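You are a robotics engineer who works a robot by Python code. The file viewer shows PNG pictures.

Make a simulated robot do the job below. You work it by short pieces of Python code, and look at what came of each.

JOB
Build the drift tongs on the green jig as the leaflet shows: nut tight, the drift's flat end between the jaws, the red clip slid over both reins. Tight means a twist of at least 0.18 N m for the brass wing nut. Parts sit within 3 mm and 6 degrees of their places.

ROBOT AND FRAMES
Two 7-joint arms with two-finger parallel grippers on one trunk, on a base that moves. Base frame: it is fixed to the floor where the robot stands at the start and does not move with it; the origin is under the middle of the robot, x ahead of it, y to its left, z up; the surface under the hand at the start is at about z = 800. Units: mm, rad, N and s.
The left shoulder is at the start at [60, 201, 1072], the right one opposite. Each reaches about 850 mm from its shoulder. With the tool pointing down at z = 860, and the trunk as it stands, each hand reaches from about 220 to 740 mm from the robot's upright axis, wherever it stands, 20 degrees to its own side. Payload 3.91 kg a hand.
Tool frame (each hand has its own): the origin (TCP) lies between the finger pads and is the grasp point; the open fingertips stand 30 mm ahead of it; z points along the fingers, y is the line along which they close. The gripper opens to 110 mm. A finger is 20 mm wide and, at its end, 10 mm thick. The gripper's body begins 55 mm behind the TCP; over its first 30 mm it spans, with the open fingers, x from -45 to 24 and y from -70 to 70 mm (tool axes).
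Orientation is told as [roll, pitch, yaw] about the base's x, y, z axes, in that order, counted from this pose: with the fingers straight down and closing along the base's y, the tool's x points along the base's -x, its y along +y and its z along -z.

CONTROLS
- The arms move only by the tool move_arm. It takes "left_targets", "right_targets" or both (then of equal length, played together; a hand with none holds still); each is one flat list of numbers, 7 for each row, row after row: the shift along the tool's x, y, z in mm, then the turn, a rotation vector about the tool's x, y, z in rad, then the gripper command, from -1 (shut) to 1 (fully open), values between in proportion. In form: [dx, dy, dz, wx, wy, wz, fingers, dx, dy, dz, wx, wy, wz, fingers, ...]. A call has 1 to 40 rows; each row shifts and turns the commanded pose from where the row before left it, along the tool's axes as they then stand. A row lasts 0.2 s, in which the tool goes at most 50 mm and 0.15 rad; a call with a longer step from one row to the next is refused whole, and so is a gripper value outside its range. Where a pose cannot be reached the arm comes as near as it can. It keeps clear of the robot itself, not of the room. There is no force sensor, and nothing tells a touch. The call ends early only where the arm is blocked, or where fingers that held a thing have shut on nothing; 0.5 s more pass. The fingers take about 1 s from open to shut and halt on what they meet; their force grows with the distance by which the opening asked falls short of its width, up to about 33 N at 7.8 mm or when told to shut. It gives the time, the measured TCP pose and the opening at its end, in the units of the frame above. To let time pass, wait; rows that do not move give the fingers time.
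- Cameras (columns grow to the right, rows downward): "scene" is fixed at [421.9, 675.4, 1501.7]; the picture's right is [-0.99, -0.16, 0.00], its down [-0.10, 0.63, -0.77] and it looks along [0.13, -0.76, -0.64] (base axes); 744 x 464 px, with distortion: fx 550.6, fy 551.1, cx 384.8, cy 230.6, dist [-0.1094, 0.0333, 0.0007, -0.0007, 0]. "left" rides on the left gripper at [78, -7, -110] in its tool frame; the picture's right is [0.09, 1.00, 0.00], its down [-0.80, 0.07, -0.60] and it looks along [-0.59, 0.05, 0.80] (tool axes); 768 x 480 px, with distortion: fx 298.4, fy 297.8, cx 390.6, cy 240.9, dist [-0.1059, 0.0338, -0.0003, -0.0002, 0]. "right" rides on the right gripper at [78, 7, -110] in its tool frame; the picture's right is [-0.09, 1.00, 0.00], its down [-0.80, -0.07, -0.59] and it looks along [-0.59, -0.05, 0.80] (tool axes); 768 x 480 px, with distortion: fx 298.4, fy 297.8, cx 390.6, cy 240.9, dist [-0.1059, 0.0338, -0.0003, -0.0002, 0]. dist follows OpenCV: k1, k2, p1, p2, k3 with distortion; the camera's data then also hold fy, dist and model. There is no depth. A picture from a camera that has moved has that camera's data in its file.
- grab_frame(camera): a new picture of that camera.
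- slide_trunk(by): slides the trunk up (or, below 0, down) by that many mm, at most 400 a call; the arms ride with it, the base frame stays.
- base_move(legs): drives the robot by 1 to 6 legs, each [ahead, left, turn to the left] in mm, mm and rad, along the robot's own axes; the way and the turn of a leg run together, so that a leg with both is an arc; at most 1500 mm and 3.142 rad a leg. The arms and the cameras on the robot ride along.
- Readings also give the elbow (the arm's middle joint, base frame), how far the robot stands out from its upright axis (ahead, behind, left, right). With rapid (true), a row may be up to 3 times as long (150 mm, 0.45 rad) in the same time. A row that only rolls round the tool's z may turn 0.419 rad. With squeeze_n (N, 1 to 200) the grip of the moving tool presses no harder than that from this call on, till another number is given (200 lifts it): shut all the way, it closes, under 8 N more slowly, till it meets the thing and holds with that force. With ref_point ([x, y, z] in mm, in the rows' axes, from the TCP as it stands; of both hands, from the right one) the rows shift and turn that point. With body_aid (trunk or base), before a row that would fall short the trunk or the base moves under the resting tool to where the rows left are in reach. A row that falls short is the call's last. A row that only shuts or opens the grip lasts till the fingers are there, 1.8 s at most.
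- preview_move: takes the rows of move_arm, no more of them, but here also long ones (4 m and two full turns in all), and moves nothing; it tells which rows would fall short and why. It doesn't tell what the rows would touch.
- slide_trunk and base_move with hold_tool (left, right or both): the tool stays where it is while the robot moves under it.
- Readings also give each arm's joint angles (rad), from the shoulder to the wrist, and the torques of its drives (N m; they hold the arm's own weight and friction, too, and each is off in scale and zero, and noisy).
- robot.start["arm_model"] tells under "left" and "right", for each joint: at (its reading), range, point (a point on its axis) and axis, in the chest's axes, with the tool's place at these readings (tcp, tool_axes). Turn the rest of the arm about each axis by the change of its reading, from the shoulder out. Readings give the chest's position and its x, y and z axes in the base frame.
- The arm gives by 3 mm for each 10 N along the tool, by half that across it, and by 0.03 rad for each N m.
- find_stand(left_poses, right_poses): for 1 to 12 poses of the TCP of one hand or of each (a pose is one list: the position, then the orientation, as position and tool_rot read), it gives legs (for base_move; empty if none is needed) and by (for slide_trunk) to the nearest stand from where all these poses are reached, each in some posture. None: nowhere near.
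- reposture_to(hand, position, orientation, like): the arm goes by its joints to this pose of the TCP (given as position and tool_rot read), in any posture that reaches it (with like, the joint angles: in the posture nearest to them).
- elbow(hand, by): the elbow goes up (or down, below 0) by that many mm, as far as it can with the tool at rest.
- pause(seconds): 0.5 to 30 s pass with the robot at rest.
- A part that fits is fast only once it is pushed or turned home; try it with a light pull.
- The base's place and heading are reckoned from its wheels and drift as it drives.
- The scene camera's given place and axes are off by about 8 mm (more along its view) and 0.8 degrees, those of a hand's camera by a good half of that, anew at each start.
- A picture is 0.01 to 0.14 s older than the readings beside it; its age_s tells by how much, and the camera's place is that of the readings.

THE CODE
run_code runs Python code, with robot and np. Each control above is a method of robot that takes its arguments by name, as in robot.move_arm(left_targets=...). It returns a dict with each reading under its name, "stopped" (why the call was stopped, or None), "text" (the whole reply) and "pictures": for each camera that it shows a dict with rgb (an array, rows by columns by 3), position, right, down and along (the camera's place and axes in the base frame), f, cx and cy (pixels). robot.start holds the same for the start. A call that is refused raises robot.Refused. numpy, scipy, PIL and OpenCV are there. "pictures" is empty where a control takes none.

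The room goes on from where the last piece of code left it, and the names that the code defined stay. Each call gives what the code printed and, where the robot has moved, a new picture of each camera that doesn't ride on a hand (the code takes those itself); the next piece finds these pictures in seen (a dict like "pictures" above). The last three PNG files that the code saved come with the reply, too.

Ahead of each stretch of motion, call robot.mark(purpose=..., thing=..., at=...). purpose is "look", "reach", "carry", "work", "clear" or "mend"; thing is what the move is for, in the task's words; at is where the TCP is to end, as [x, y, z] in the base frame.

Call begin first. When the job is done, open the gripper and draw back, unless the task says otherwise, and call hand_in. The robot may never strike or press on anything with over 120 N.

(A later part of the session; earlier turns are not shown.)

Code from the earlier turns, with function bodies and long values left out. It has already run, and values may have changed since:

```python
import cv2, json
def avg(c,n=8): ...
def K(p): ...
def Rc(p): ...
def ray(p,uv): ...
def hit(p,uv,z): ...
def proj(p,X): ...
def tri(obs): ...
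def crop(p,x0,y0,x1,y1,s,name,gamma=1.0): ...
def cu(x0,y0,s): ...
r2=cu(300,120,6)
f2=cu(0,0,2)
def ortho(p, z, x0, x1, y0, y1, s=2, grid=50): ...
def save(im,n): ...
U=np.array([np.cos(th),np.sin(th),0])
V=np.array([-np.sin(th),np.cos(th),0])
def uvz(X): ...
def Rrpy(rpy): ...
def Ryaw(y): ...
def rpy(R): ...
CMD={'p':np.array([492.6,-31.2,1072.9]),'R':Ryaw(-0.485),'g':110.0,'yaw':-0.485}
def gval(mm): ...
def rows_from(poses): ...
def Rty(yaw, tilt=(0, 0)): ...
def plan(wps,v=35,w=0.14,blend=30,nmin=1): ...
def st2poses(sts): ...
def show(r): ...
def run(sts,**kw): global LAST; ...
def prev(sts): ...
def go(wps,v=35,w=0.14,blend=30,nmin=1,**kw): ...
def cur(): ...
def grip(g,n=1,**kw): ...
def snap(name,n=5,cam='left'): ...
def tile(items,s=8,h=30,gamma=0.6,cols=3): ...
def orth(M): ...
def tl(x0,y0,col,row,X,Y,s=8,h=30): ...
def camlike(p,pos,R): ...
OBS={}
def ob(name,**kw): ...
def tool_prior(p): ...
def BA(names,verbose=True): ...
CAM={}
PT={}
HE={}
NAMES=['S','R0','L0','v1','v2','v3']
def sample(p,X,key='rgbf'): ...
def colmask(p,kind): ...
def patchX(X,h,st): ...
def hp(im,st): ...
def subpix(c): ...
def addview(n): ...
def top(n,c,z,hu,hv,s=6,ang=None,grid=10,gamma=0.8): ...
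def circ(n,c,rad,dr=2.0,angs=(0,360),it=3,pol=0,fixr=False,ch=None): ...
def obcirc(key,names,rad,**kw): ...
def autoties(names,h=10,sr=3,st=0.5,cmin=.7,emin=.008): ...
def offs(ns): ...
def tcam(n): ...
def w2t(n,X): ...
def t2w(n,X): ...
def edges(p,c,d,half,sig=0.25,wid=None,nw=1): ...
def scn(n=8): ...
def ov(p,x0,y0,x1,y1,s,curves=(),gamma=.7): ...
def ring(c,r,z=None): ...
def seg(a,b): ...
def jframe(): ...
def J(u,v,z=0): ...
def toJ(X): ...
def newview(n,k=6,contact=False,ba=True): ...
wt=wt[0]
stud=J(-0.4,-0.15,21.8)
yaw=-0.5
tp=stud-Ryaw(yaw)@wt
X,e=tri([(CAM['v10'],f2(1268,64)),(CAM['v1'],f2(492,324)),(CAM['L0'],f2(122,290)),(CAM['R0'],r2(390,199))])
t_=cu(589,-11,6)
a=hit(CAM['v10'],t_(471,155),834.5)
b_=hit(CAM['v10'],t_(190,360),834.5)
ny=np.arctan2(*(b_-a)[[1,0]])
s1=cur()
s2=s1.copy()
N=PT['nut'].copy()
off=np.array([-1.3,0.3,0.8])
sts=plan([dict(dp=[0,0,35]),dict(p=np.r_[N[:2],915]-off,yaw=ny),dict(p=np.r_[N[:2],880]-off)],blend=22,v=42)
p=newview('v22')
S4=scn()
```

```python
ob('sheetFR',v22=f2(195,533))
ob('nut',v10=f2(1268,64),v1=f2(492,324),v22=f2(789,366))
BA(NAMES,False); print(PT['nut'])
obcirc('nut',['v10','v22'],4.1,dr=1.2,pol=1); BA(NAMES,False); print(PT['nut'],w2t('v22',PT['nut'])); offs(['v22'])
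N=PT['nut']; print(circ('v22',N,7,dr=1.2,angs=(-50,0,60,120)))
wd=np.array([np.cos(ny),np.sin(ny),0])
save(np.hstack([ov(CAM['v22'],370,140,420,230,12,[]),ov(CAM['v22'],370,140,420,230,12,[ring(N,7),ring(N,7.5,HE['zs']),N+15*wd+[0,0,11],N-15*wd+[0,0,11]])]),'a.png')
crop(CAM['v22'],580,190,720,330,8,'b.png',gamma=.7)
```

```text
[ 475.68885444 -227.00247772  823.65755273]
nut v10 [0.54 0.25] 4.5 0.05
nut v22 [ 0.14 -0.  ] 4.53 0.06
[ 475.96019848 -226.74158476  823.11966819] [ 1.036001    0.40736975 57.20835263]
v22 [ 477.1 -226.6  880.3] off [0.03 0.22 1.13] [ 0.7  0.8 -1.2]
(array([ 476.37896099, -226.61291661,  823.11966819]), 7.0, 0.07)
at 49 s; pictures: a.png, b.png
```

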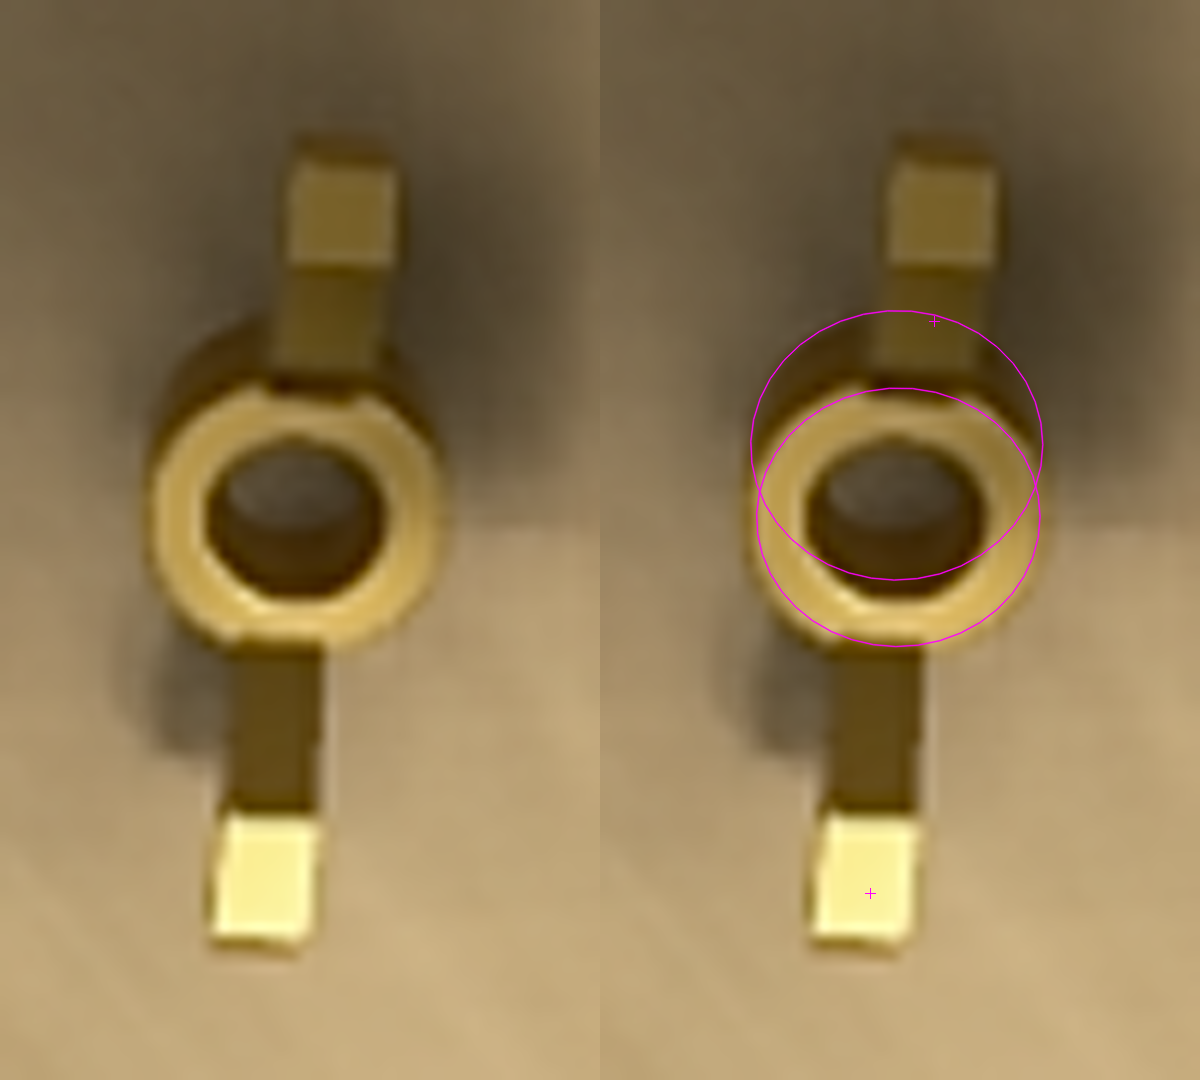

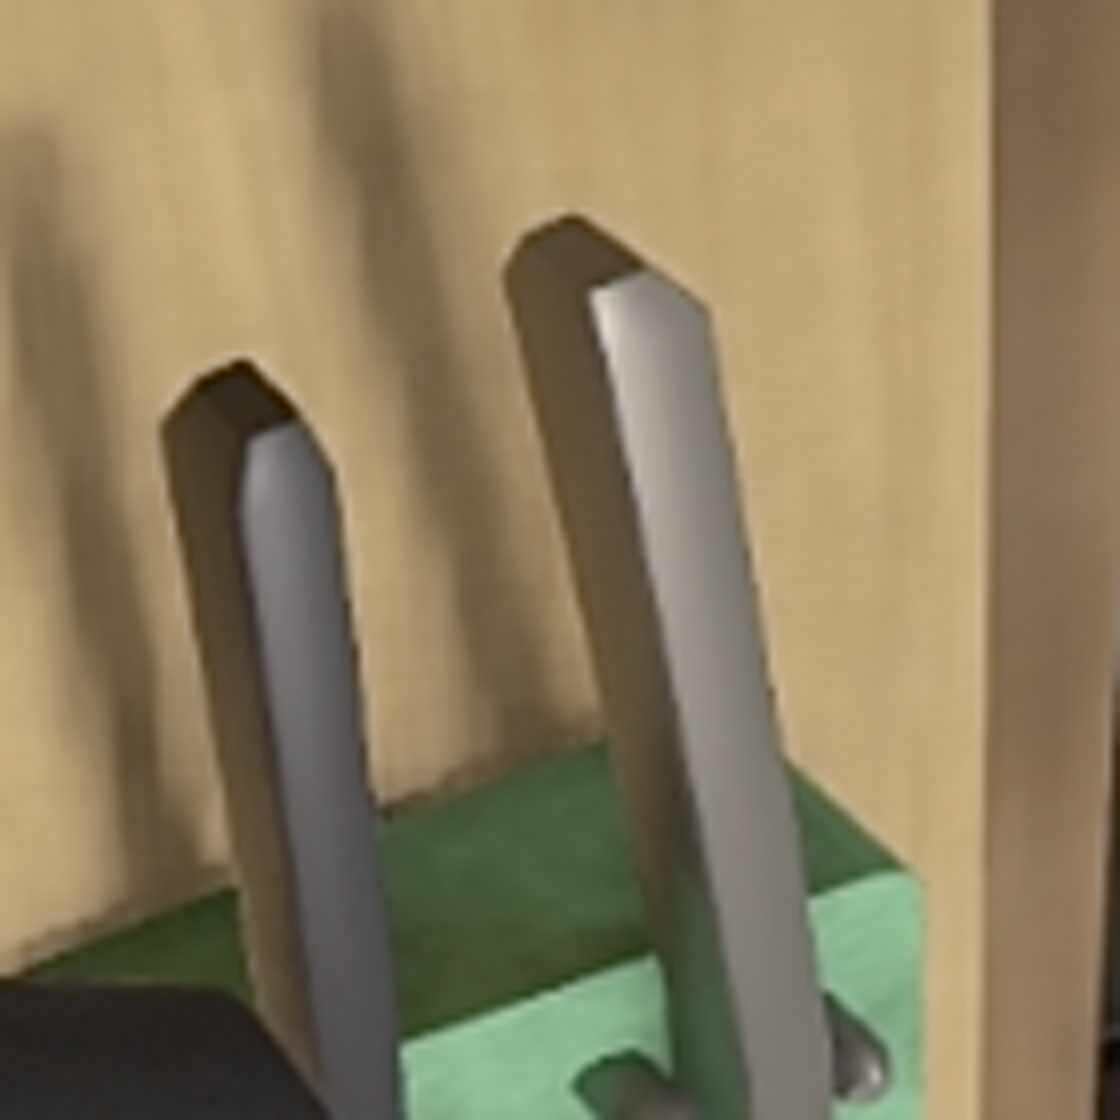

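```python
N=np.array([476.1,-226.7,823.2]); off=np.array([0,0.2,1.0])
r=go([dict(p=np.r_[N[:2],HE['zs']+31.5]-off,g=28)],v=18)
p=newview('v23')
nt=circ(tcam('v23'),w2t('v23',N),4.5,dr=1.2,pol=1); print(nt)
save(ov(p,330,150,460,270,8,[]),'a.png')
```

```text
t 50.5 stopped None pos [477.0, -227.3, 845.6] rot [0.004, 0.002, 0.562] open 27.8
  cmd [ 476.1 -226.9  845.1] 0.563 q [-0.576, 1.037, -0.267, 1.562, -0.134, 0.712, 1.574] tau [-6.91, -23.55, 0.73, -4.36, 0.04, -0.19, 0.22] chest z 1071.4
ties 106 10
v23 [ 476.4 -227.3  845.3] off [ 0.28 -0.43  0.23] [ 2.1  2.1 -1.1]
(array([ 0.39053345,  0.73243748, 22.12201551]), 4.81, 0.1)
at 51 s; pictures: scene, a.png
```

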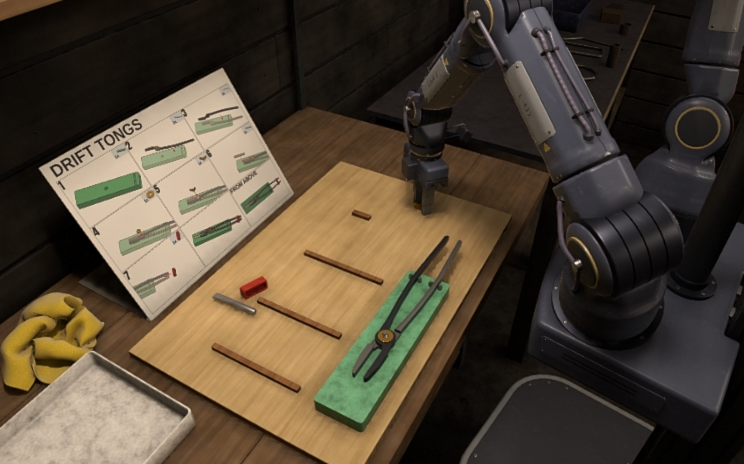

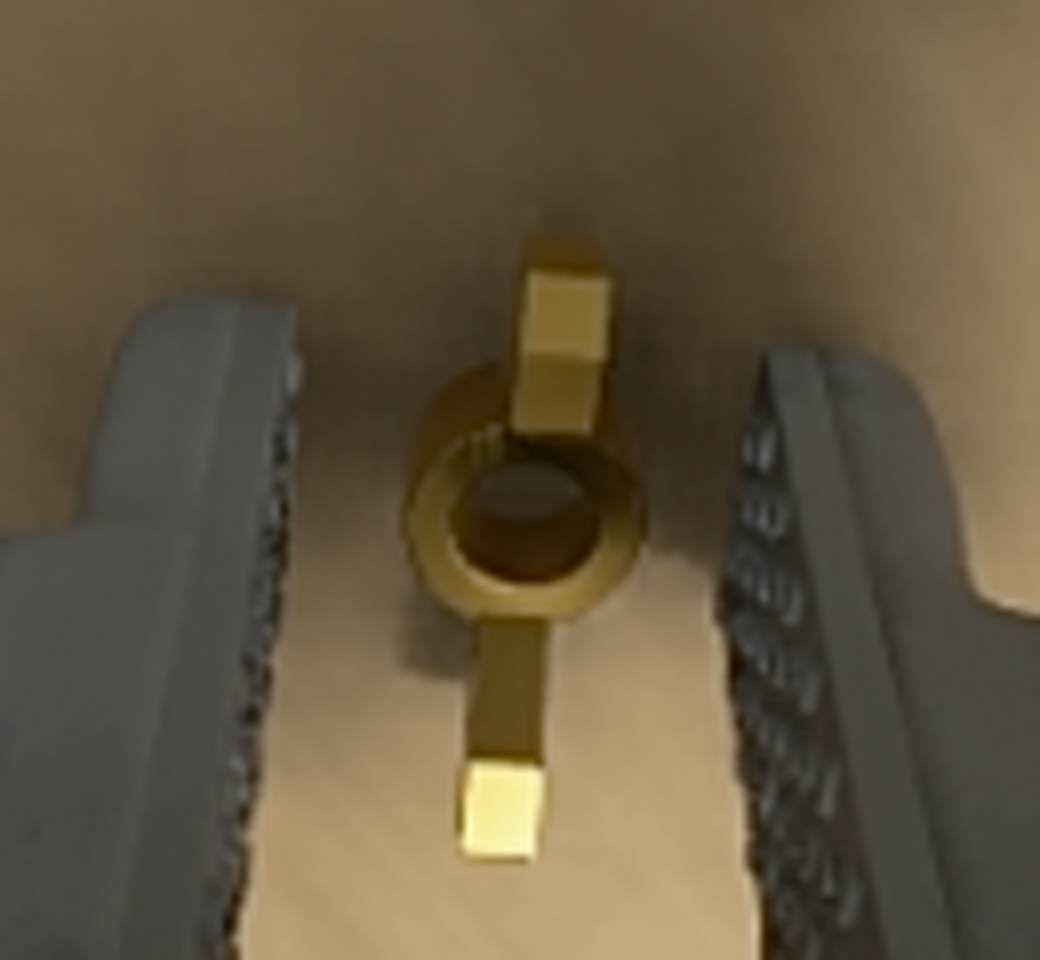

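```python
r=grip(0)
p=snap('v24'); save(ov(tcam('v24'),330,150,460,270,8,[]),'a.png')
UJ,VJ=jframe(); stud=J(-0.4,-0.2,21.8)
off=np.array([-0.8,-0.4,1.2])
tp=stud+[0,0,30.65+4]
def prevlong(sts):
    print(robot.preview_move(left_targets=rows_from(st2poses(sts)))['text'])
for y0 in (2.3,2.5,2.7,2.9):
    s=cur(); a=s.copy(); a[2]+=60; b=a.copy(); b[:3]=tp; b[3]=y0
    sts=[a,(a+b)/2,b]
    for k in range(1,19): c=b.copy(); c[3]=y0-k*0.37; sts.append(c)
    print(y0); prevlong(sts)
```

```text
t 51.5 stopped None pos [477.4, -227.2, 845.9] rot [0.006, 0.002, 0.562] open 14.3
  cmd [ 476.1 -226.9  845.1] 0.563 q [-0.576, 1.037, -0.267, 1.56, -0.134, 0.714, 1.574] tau [-7.29, -22.6, 0.69, -4.63, 0.14, -0.04, 0.23] chest z 1071.4
2.3
left hand would fall short: row 21 (row 21: joint 7 at its end (1 is at the shoulder); short by 0.0 mm and 0.209 rad; another posture of the arm reaches the last pose; with body_aid the robot looks for a place from which the rows are in reach)
2.5
every row is in reach
2.7
every row is in reach
2.9
every row is in reach
at 52 s; pictures: scene, a.png
```

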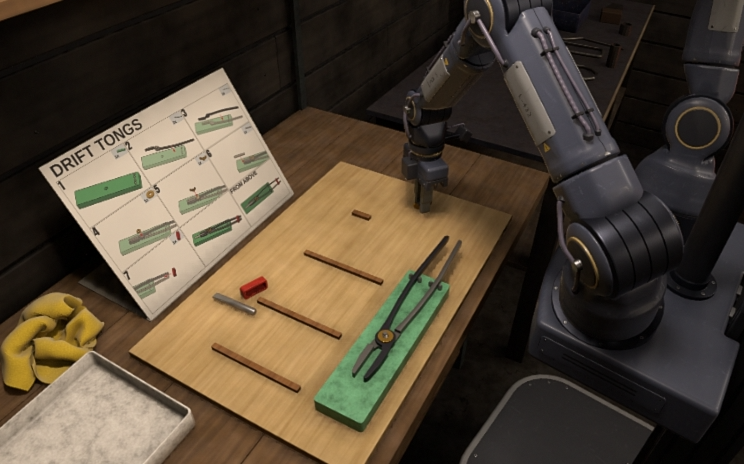

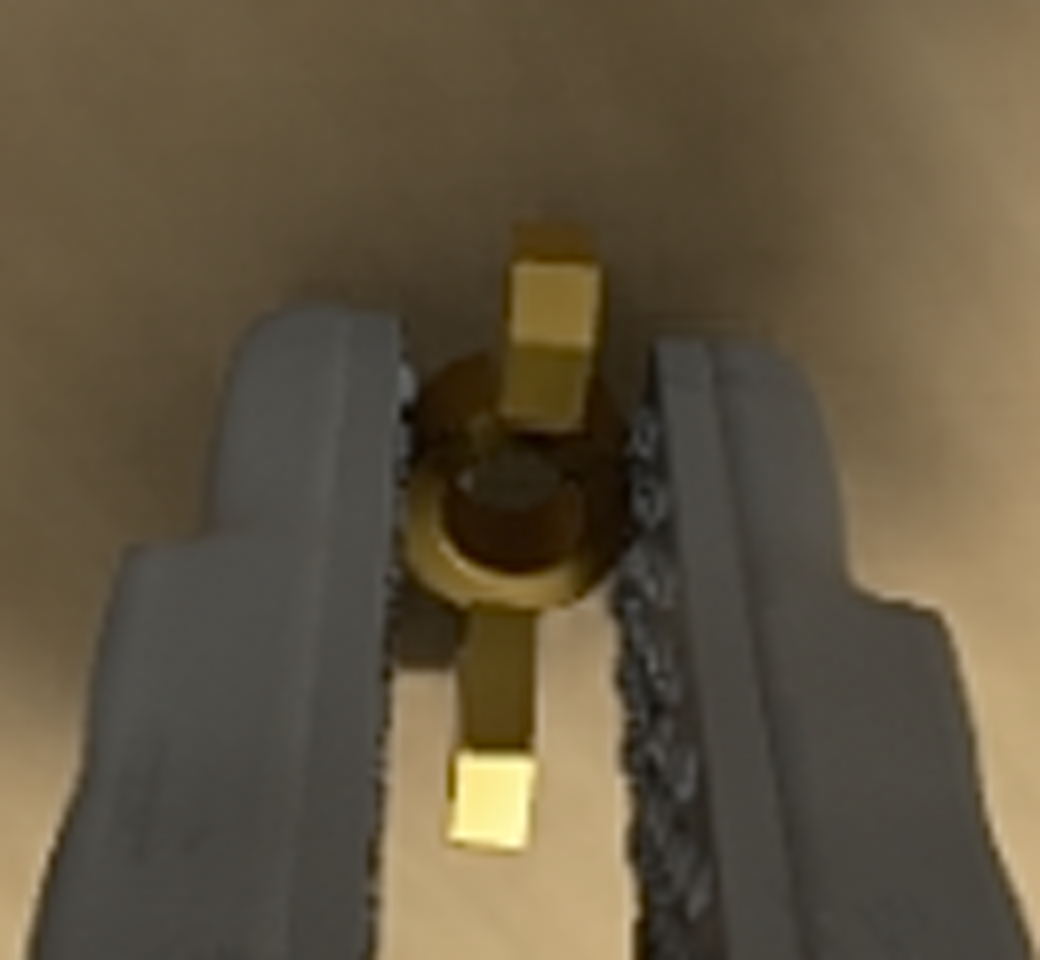

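```python
nt=np.array([1.0,0.0,30.65]); yaw=2.55
tp=stud-Ryaw(yaw)@nt
robot.mark(purpose='carry',thing='brass wing nut',at=tp.tolist())
sts=plan([dict(dp=[0,0,62]),dict(p=tp-off+[0,0,30],yaw=yaw),dict(p=tp-off+[0,0,4])],v=36,blend=28); print(len(sts)); prev(sts)
r=run(sts)
p=newview('v25'); crop(p,0,0,768,480,2,'a.png',gamma=.8)
print(toJ(t2w('v25',nt)))
save(np.hstack([ov(p,350,150,440,270,8,[]),ov(p,350,150,440,270,8,[ring(J(-0.4,-0.3,14.9),12),ring(t2w('v25',nt-[0,0,8.5]),4.7)])]),'b.png')
```

```text
18
every row is in reach
t 55.7 stopped None pos [488.7, 154.4, 895.1] rot [-0.002, -0.005, 2.549] open 14.3
  cmd [490.3 154.4 894.9] 2.55 q [-0.36, 0.449, -0.995, 2.203, 0.148, 0.497, 2.36] tau [-4.78, -10.08, -0.48, -3.09, -0.05, 0.01, 0.26] chest z 1070.1
ties 105 10
v25 [488.8 154.9 895. ] off [-1.53  0.56  0.05] [ 2.5  1.9 -0.7]
[-1.48  0.53 24.66]
at 56 s; pictures: scene, a.png, b.png
```

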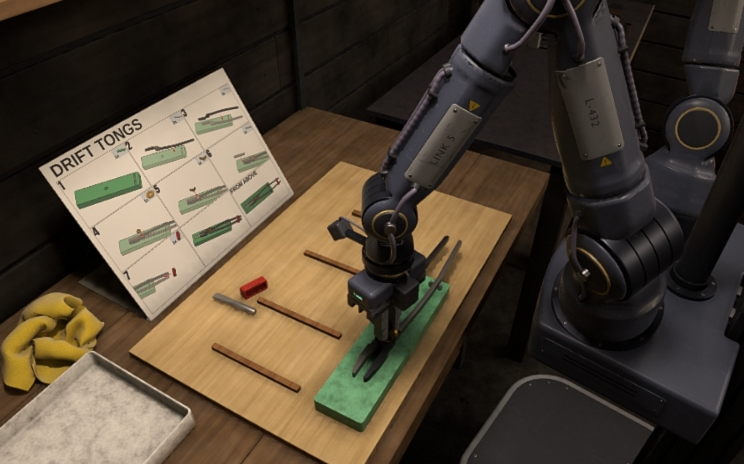

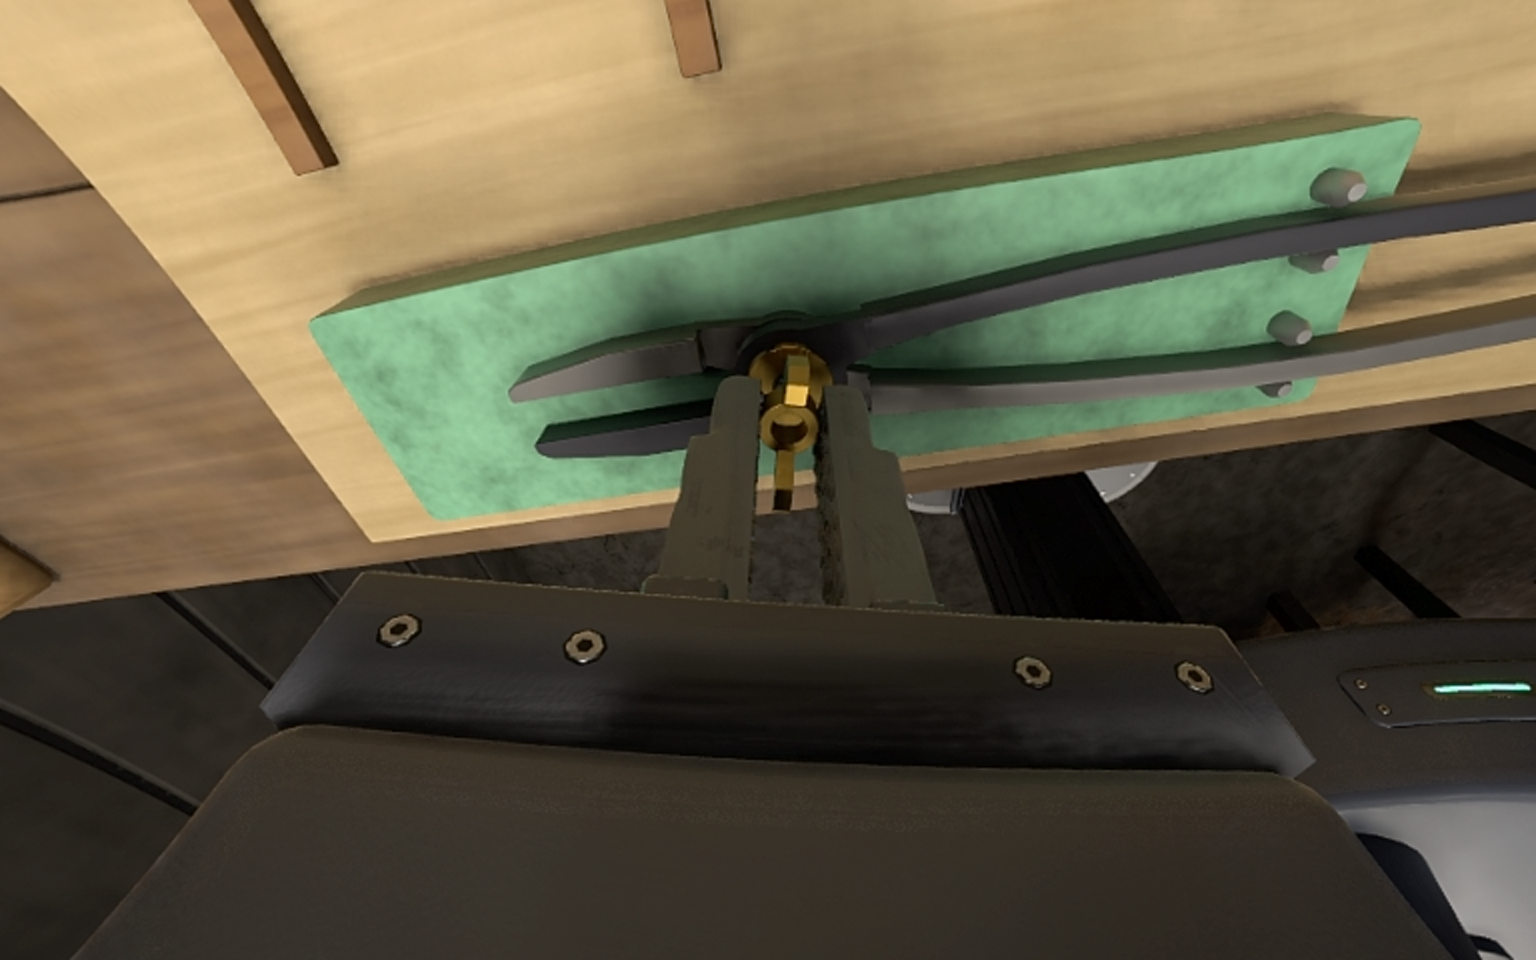

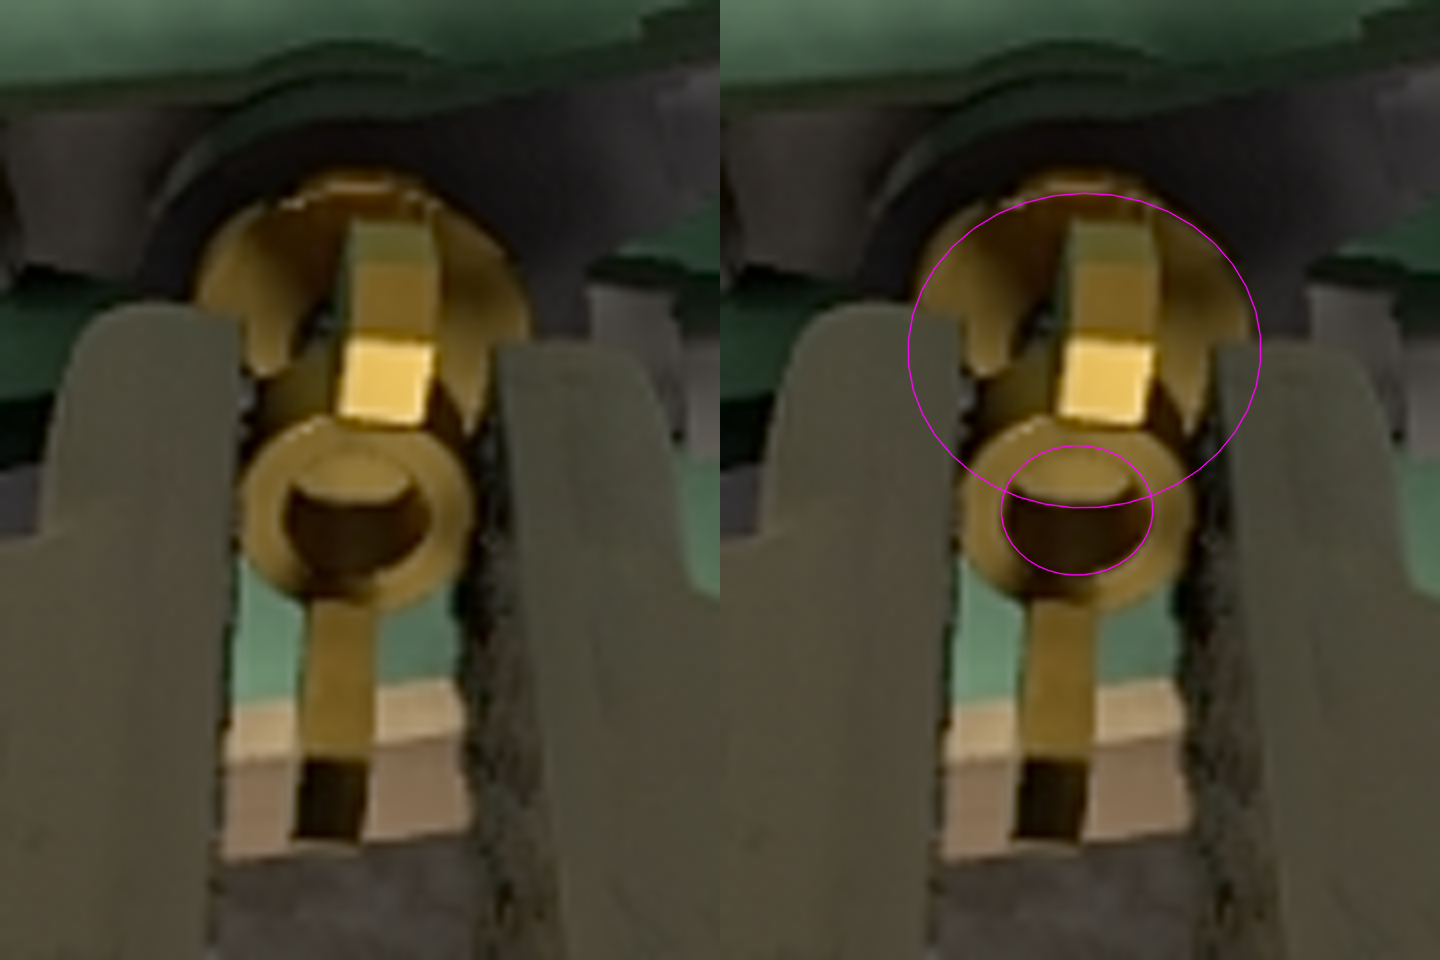

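```python
for i,uv in zip((4,3,2,1),[(1357,192),(1330,265),(1305,336),(1286,392)]): ob(f'pin{i}top',v25=f2(*uv))
BA(NAMES,False); UJ,VJ=jframe(); e=toJ(t2w('v25',nt)); print(e)
r=go([dict(dp=(-0.35-e[0])*UJ+(-0.25-e[1])*VJ+[0,0,-1.5]),dict(dp=[0,0,-4])],v=2.5,blend=1)
p=newview('v26',contact=True); print(toJ(t2w('v26',nt)))
save(np.hstack([ov(CAM['v25'],350,150,440,270,8,[]),ov(p,350,150,440,270,8,[])]),'b.png')
```

```text
[-1.56  1.32 23.91]
t 56.7 stopped None pos [489.4, 153.6, 891.2] rot [0.0, -0.006, 2.549] open 14.3
  cmd [491.  152.5 889.4] 2.55 q [-0.333, 0.464, -0.969, 2.196, 0.166, 0.489, 2.347] tau [-3.92, -10.03, -0.52, -2.78, 0.06, -0.38, 0.21] chest z 1070.2
ties 107 10
v26 [490.1 153.2 890.9] off [-0.89  0.69  1.45] [ 4.1  6.1 -1.9]
[ 0.26 -0.65 20.5 ]
at 57 s; pictures: scene, b.png
```

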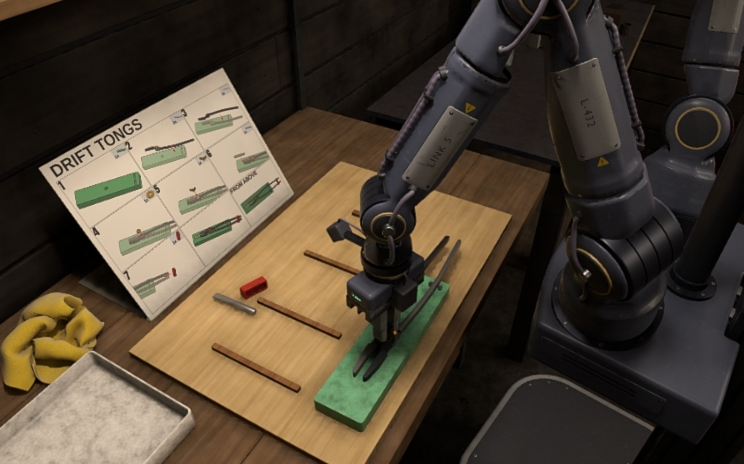

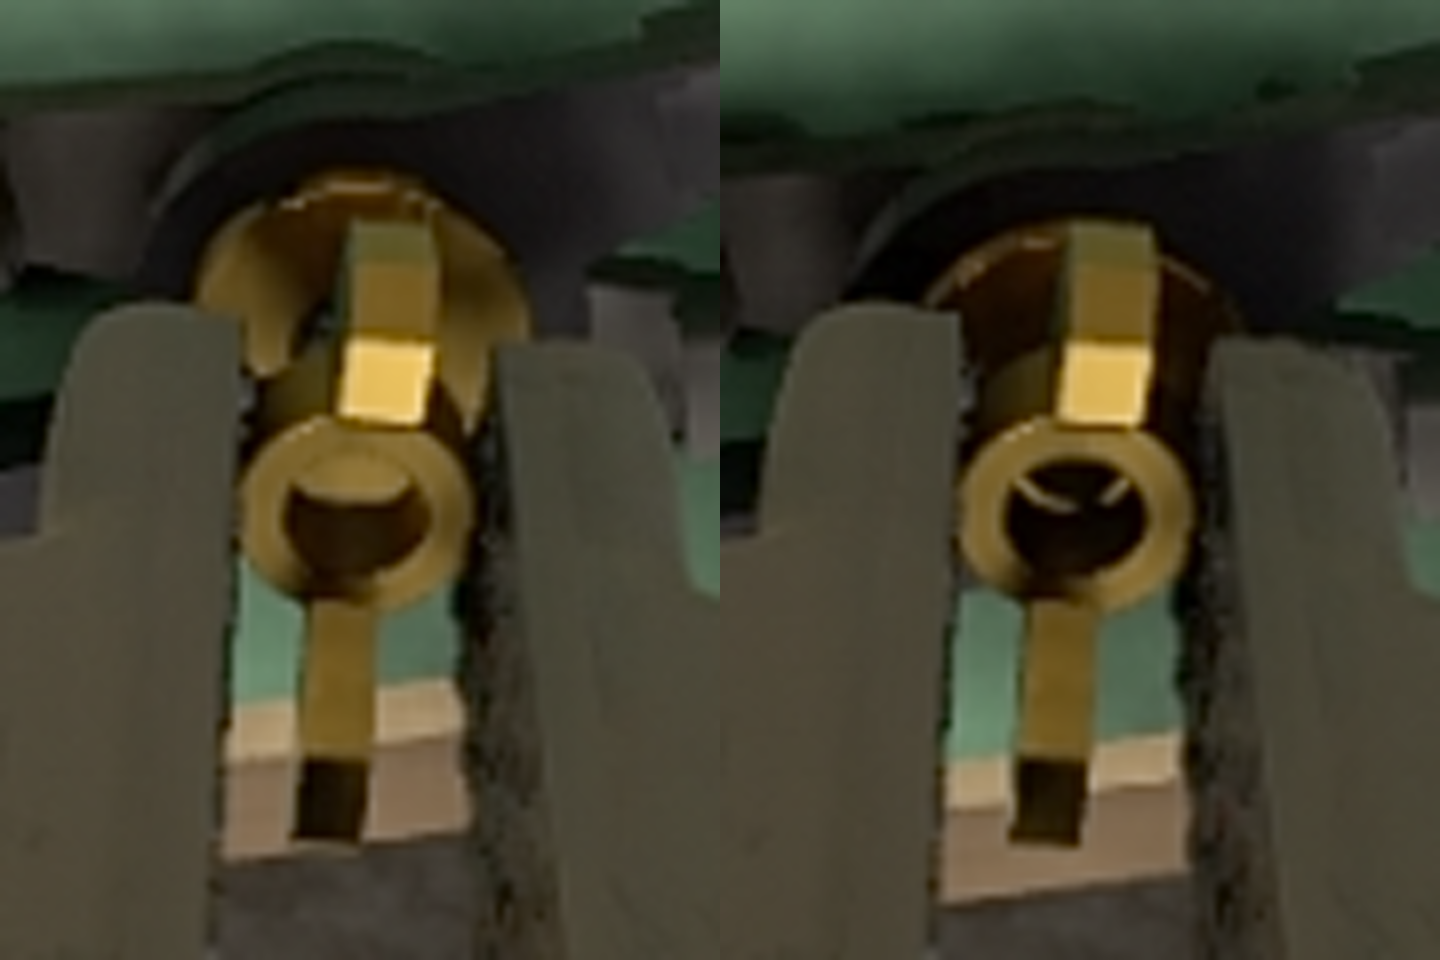

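```python
def colmask(p,kind):
    f=cv2.GaussianBlur(p['rgbf'],(0,0),0.7); R,G,B=f[...,0],f[...,1],f[...,2]
    if kind=='jt': m=(G>R*1.15)&(G>B*1.15)&(G>70)
    else: m=(R>125)&(G>R*0.70)&(G<R*0.90)&(B>R*0.36)&(B<R*0.66)
    return cv2.erode(m.astype(np.uint8),np.ones((3,3),np.uint8),borderValue=0,borderType=cv2.BORDER_CONSTANT)
MASK={}
def autoties(names,st=0.5):
    for k in [k for k in OBS if k.startswith(('jt','sheet_'))]: del OBS[k]
    cand=[]
    for a in (-30,-15,0,15,30):
        for b in np.arange(-132,136,12): cand.append((f'jt{a}_{b}','jt',np.r_[(PT['hole']+a*U+b*V)[:2],HE['zj']],6,2,.8,.012))
    for a in np.arange(380,760,24):
        for b in np.arange(-110,490,24): cand.append((f'sheet_{a}_{b}','sh',np.r_[(a*U+b*V)[:2],HE['zs']],10,3,.7,.008))
    for n in names:
        for kd in('jt','sh'):
            if (n,kd) not in MASK: MASK[n,kd]=colmask(CAM[n],kd)
            CAM[n]['m'+kd]=MASK[n,kd]
    cnt=0
    for key,kd,X,h,sr,cmin,emin in cand:
        G=patchX(X,h+sr,st); m=int(sr/st); ok=[]
        for n in names:
            c=CAM[n]; d=X-c['position']
            if d@c['along']<0.5*np.linalg.norm(d): continue
            if sample(c,G[::2,::2],'m'+kd)[0].min()==0: continue
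            ok.append((np.linalg.norm(d)**2/abs(d[2])*(d@c['along']/np.linalg.norm(d))/c['f'],n,hp(sample(c,G)[0],st)))
        if len(ok)<2: continue
        ok.sort(key=lambda t:t[0]); ref=ok[0][2][m:-m,m:-m]; o={ok[0][1]:proj(CAM[ok[0][1]],X)}
        for _,n,im in ok[1:]:
            q=subpix(cv2.matchTemplate(im,ref,cv2.TM_CCOEFF_NORMED))
            if q is None or q[1]<cmin or q[2]<emin: continue
            o[n]=proj(CAM[n],X+np.r_[(q[0]-m)*st,0])
        if len(o)>=2: OBS[key]=o; cnt+=1
    print('ties',cnt,sum(k.startswith('jt') for k in OBS))
for i,uv in zip((4,3,2,1),[(362,497),(337,454),(302,397),(271,343)]): ob(f'pin{i}top',v20=f2(*uv))
ob('sheetNL',v25=f2(372,542),v20=f2(1524,58))
for _ in range(2): autoties(NAMES); BA(NAMES,_==1)
UJ,VJ=jframe()
for n in('v25','v26'): print(toJ(t2w(n,nt)))
for n in ('v13','v14','v15'): print(toJ(circ(n,J(-.4,-.2,21.8),3.05,dr=.9,pol=-1)[0]))
for i in (1,2,3,4): print(toJ(PT[f'pin{i}top']),{n:(proj(CAM[n],PT[f'pin{i}top'])-uv).round(1).tolist() for n,uv in OBS[f'pin{i}top'].items()})
offs(['v25','v26'])
```

```text
ties 173 69
ties 173 69
handeye [-0.92 -1.63  5.16  2.24 -2.16 -5.17 -0.37  0.9 ] sd [0.2  0.12 0.33 0.44 0.54 0.82] zs,zj [814.64 839.67] 0.31
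S [-13.7  14.5   5.   -5.3  13.7   5.6] 94 med px 0.08
R0 [ 2.7  3.6  1.6  7.4  5.7 -3.3] 76 med px 0.13
L0 [-0.1  2.6 -0.2  0.8  1.5  6.9] 107 med px 0.07
v1 [-0.2  0.1 -0.1 -0.5 -0.2 -0.5] 96 med px 0.09
v2 [-0.   0.2  0.1  0.5 -2.3  1.1] 78 med px 0.1
v3 [-0.2  0.4  0.3  0.7  0.5 -0.2] 62 med px 0.09
v4 [0.1 0.3 0.1 0.1 1.3 1. ] 34 med px 0.12
v6 [-0.  -0.3  0.3  0.1  2.5  1.1] 51 med px 0.09
v7 [ 0.  -0.7 -0.1  0.6  0.8 -0.3] 23 med px 0.07
v8 [ 0.3  0.3 -0.6  1.2  1.2 -1.3] 20 med px 0.08
v9 [-0.1  0.6 -0.2  0.8 -0.8  1.7] 49 med px 0.1
v10 [-0.6 -0.1  0.6  1.   1.6 -1. ] 23 med px 0.07
v11 [-0.1 -0.1 -0.4  0.2  1.3  1.5] 9 med px 0.11
v13 [-0.  -0.2  0.5  0.2  0.2  2.4] 29 med px 0.04
v14 [ 0.1 -0.1  0.2 -0.1 -0.  -0.5] 29 med px 0.06
v15 [ 0.7 -0.2 -0.7 -0.4 -0.4 -0.7] 28 med px 0.08
v16 [-0.8 -0.2 -0.1  1.2 -1.  -0.7] 17 med px 0.08
v17 [-0.2 -0.2  0.   1.3 -0.6 -0.6] 5 med px 0.13
v20 [ 0.4  0.1  0.  -1.5 -0.5 -0.2] 29 med px 0.09
v21 [ 0.   0.2  0.7 -1.   0.1 -0.7] 25 med px 0.07
v22 [ 0.2  0.1  0.4 -0.3 -0.3 -1. ] 17 med px 0.06
v23 [ 0.  -0.5 -0.3  0.9  0.7 -1.3] 8 med px 0.15
v25 [-0.5  0.5 -0.1  3.3 -0.4  2.6] 17 med px 0.13
v26 [ 0.9 -0.5 -0.4 -0.4  0.1 -0.2] 12 med px 0.07
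hole [490.7 153.3 839.6]
washer [681.9 165.2 816.7]
pin4top [470.6   6.7 848.2]
pin3top [454.2  12.5 848.5]
pin2top [434.6  18.7 848.3]
pin1top [418.3  24.6 848.7]
bhole [ 654.7 -239.5  826.6]
studtop [617.1 184.4 842.8]
sheetFR [ 685.6 -374.8  814.6]
sheetNL [493.1 361.8 814.6]
block [ 595.1 -177.2  820.6]
sheetNR [ 290.5 -241.6  814.6]
sheetFL [888.2 229.3 814.7]
boss [617.  184.4 828.4]
lfBR [ 759.3 -242.7  805.9]
lfBL [890.4 155.6 805.4]
nut [ 476.  -226.7  823.1]
[-2.06  1.1  24.6 ]
[ 0.13 -0.26 20.3 ]
[-0.37  0.16 21.8 ]
[-0.33  0.14 21.8 ]
[-0.18  0.03 21.8 ]
[ -27.63 -145.1     9.14] {'L0': [-0.9, 0.2], 'R0': [0.1, 0.1], 'v1': [-0.3, -0.1], 'v2': [-0.1, -0.5], 'v9': [-0.2, -0.3], 'v25': [-0.3, -0.3], 'v20': [-0.1, 0.4]}
[ -10.26 -145.43    8.72] {'S': [0.3, -0.6], 'L0': [-1.0, 0.3], 'R0': [-0.2, 0.1], 'v1': [-0.8, 0.5], 'v2': [-0.2, -0.3], 'v10': [-1.1, 0.5], 'v9': [-0.4, -0.3], 'v25': [-0.0, 0.2], 'v20': [0.4, -0.1]}
[  10.28 -145.06    8.85] {'S': [0.0, -0.1], 'L0': [-0.8, 0.2], 'R0': [-0.0, 0.1], 'v1': [-0.2, -0.2], 'v2': [-0.3, -0.6], 'v10': [0.1, 0.8], 'v25': [0.1, -0.5], 'v20': [0.2, -0.3]}
[  27.61 -145.35    8.57] {'S': [0.0, 0.0], 'L0': [-0.9, 0.6], 'R0': [-0.4, 0.1], 'v1': [-0.4, 0.3], 'v2': [0.2, -0.1], 'v10': [0.5, 0.7], 'v25': [0.0, 0.1], 'v20': [0.5, -0.7]}
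v25 [488.3 155.4 894.9] off [-2.03  1.02 -0.05] [5.8 1.5 2. ]
v26 [490.1 153.5 890.6] off [-0.88  0.97  1.16] [ 4.   6.4 -1.6]
at 57 s; pictures: none, as the robot has not moved
```

```python
def turn_states(dyaw,dz=0,ecc=(0,0),step=0.38,dxy=(0,0),g=None,s0=None):
    s0=cur() if s0 is None else s0; e=np.r_[ecc,0]; C=s0[:3]+Ryaw(s0[3])@e
    n=1
    while True:
        k=np.arange(n); wt=np.minimum(1,np.minimum((k+1)/2,(n-k)/2.2))
        if wt.sum()*step>=abs(dyaw): break
        n+=1
    out=[]
    for f in np.cumsum(wt)/wt.sum():
        s=s0.copy(); s[3]+=f*dyaw; s[:3]=C-Ryaw(s[3])@e+f*np.r_[dxy,dz]
        if g is not None: s[6]=g
        out.append(s)
    return out
robot.mark(purpose='work',thing='brass wing nut',at=J(0,0,45.5).tolist())
s=cur(); s[2]-=1.0
try:
    r=run([s]+turn_states(-np.pi,-0.6,(0.8,0),step=0.3,s0=s))
    p=newview('v27',contact=True); print(toJ(t2w('v27',nt)))
    save(np.hstack([ov(CAM['v26'],350,150,440,270,8,[]),ov(p,350,150,440,270,8,[])]),'b.png')
except robot.Refused as ex: print('refused',ex)
```

```text
t 59.7 stopped None pos [492.6, 153.0, 890.1] rot [-0.001, 0.01, -0.595] open 14.3
  cmd [492.3 151.6 887.8] -0.592 q [0.293, 0.309, -0.208, 2.187, -0.494, 0.546, -0.185] tau [-4.17, -12.53, 2.63, -4.33, 0.24, -1.1, 0.25] chest z 1070.1
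ties 173 69
v27 [491.8 152.7 890.2] off [-0.54  1.09  2.35] [ 3.2  8.  -2.6]
[-0.02  0.05 19.97]
at 60 s; pictures: scene, b.png
```

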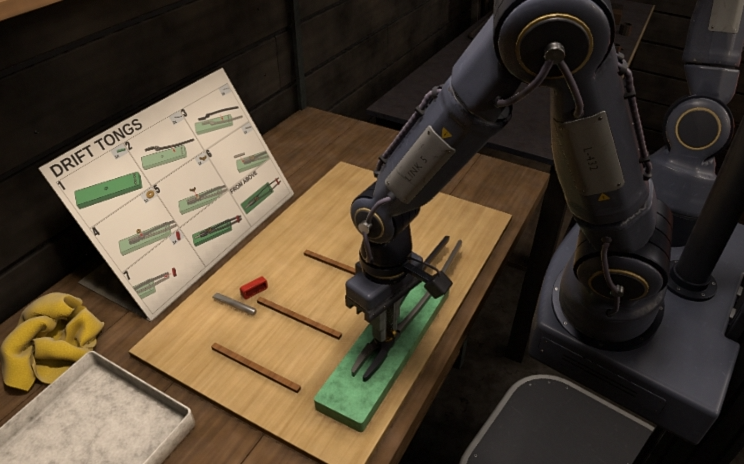

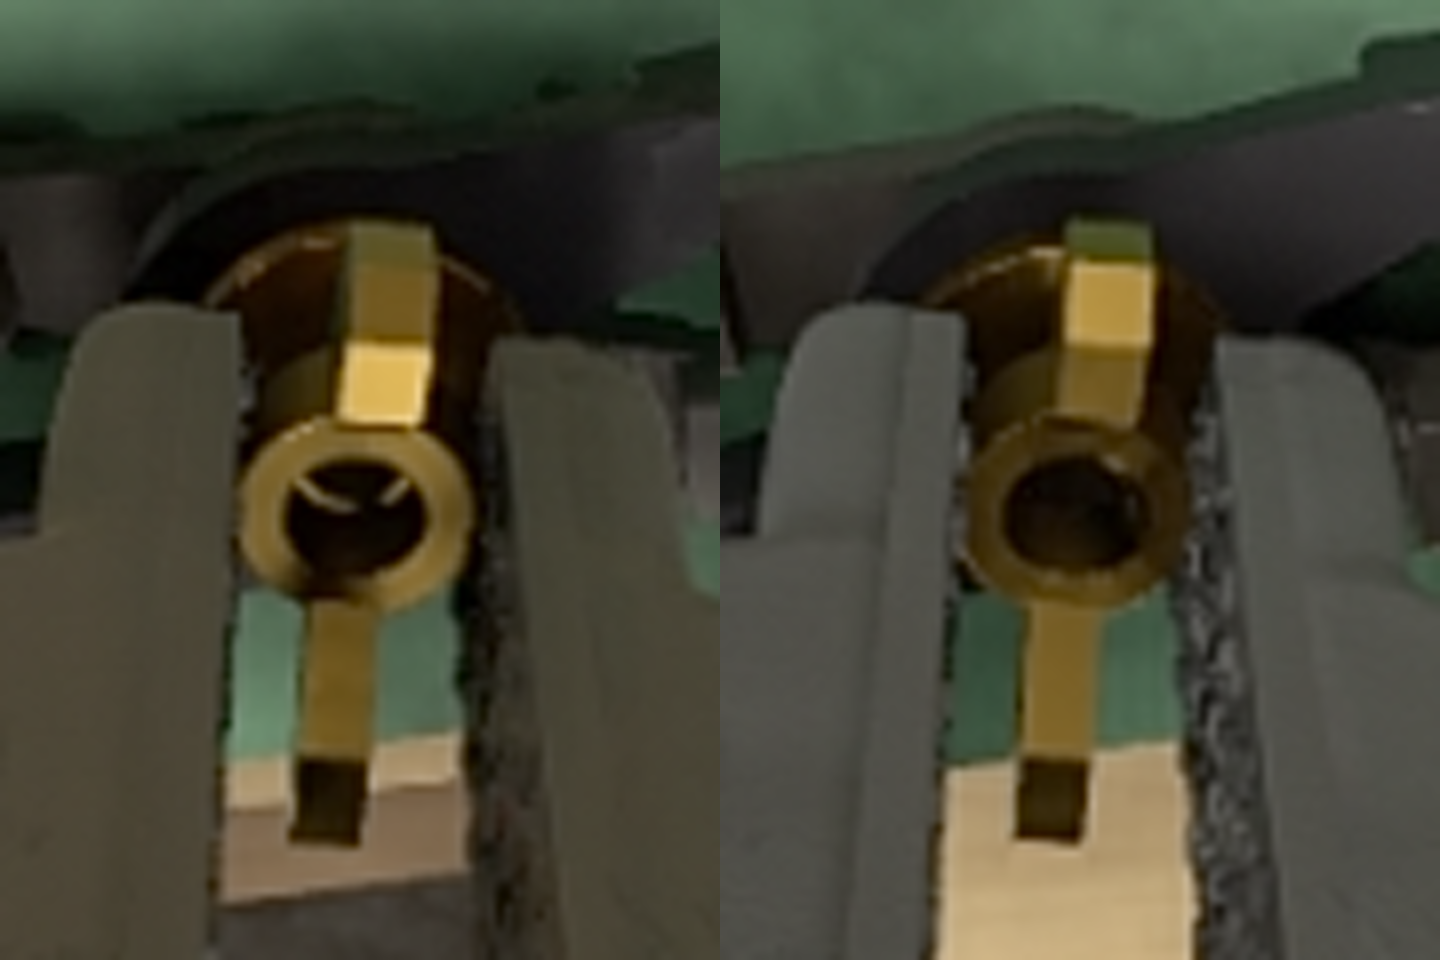

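```python
r=run(turn_states(-np.pi,-0.6,(0.8,0),step=0.33,dxy=(-1.0,0.7)))
p=newview('v28',contact=True); print(toJ(t2w('v28',nt)))
save(np.hstack([ov(CAM['v26'],350,150,440,270,8,[]),ov(p,350,150,440,270,8,[])]),'b.png')
```

```text
t 62.2 stopped None pos [490.2, 154.2, 889.0] rot [0.001, 0.0, 2.549] open 14.3
  cmd [490.  153.2 887.2] -3.733 q [0.915, 0.333, 0.497, 2.199, -0.829, 0.66, -3.032] tau [-2.97, -13.41, 1.98, -2.2, -0.02, 0.05, 0.19] chest z 1070.0
ties 173 69
v28 [490.2 153.9 888.9] off [0.25 0.73 1.73] [ 0.2  0.8 -1.2]
[ 0.33  0.18 18.66]
at 62 s; pictures: scene, b.png
```

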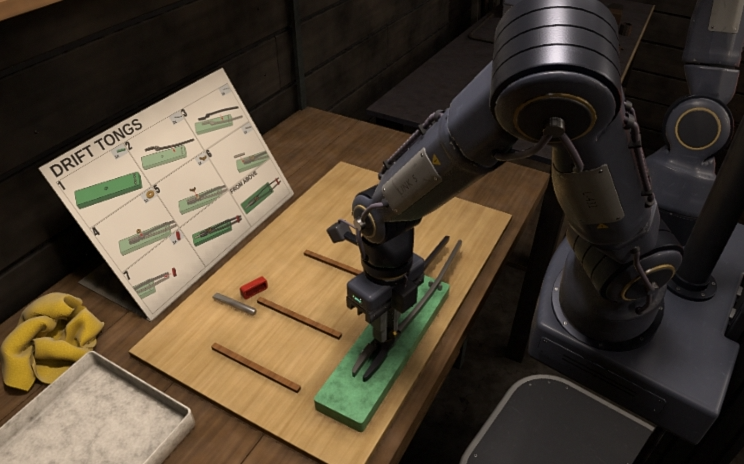

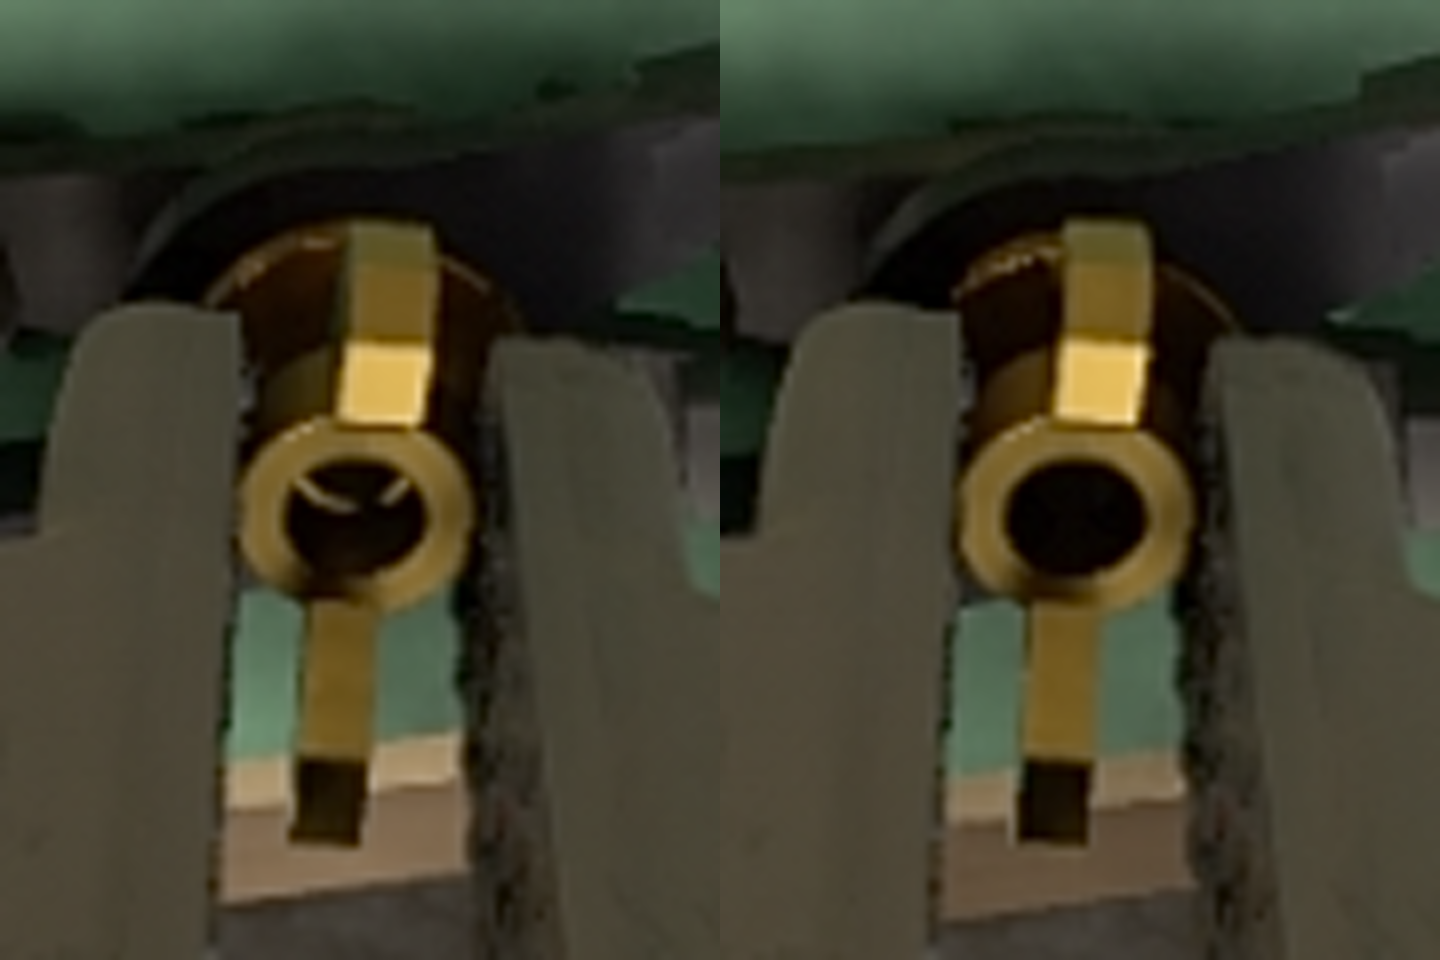

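```python
def windback(dyaw,xy,z):
    s=cur(); s[6]=52
    return run([s]+turn_states(dyaw,z-s[2],step=0.41,dxy=np.array(xy)-s[:2],s0=s))
r=windback(2*np.pi,(491.4,152.9),888.6)
p=newview('v29'); print(toJ(t2w('v29',[0,0,30])))
save(np.hstack([ov(CAM['v28'],350,150,440,270,8,[]),ov(p,350,150,440,270,8,[])]),'b.png')
```

```text
t 67.7 stopped None pos [491.0, 152.0, 890.2] rot [0.003, -0.002, 2.549] open 52.0
  cmd [491.4 152.9 888.6] 2.55 q [-0.208, 0.405, -0.808, 2.197, -0.019, 0.476, 2.517] tau [-3.66, -10.33, 0.4, -3.31, 0.17, -0.19, 0.18] chest z 1069.7
ties 177 72
v29 [490.2 153.2 889.1] off [-1.23  0.31  0.52] [-1.3  1.9 -1. ]
[-0.49 -0.32 19.56]
at 68 s; pictures: scene, b.png
```

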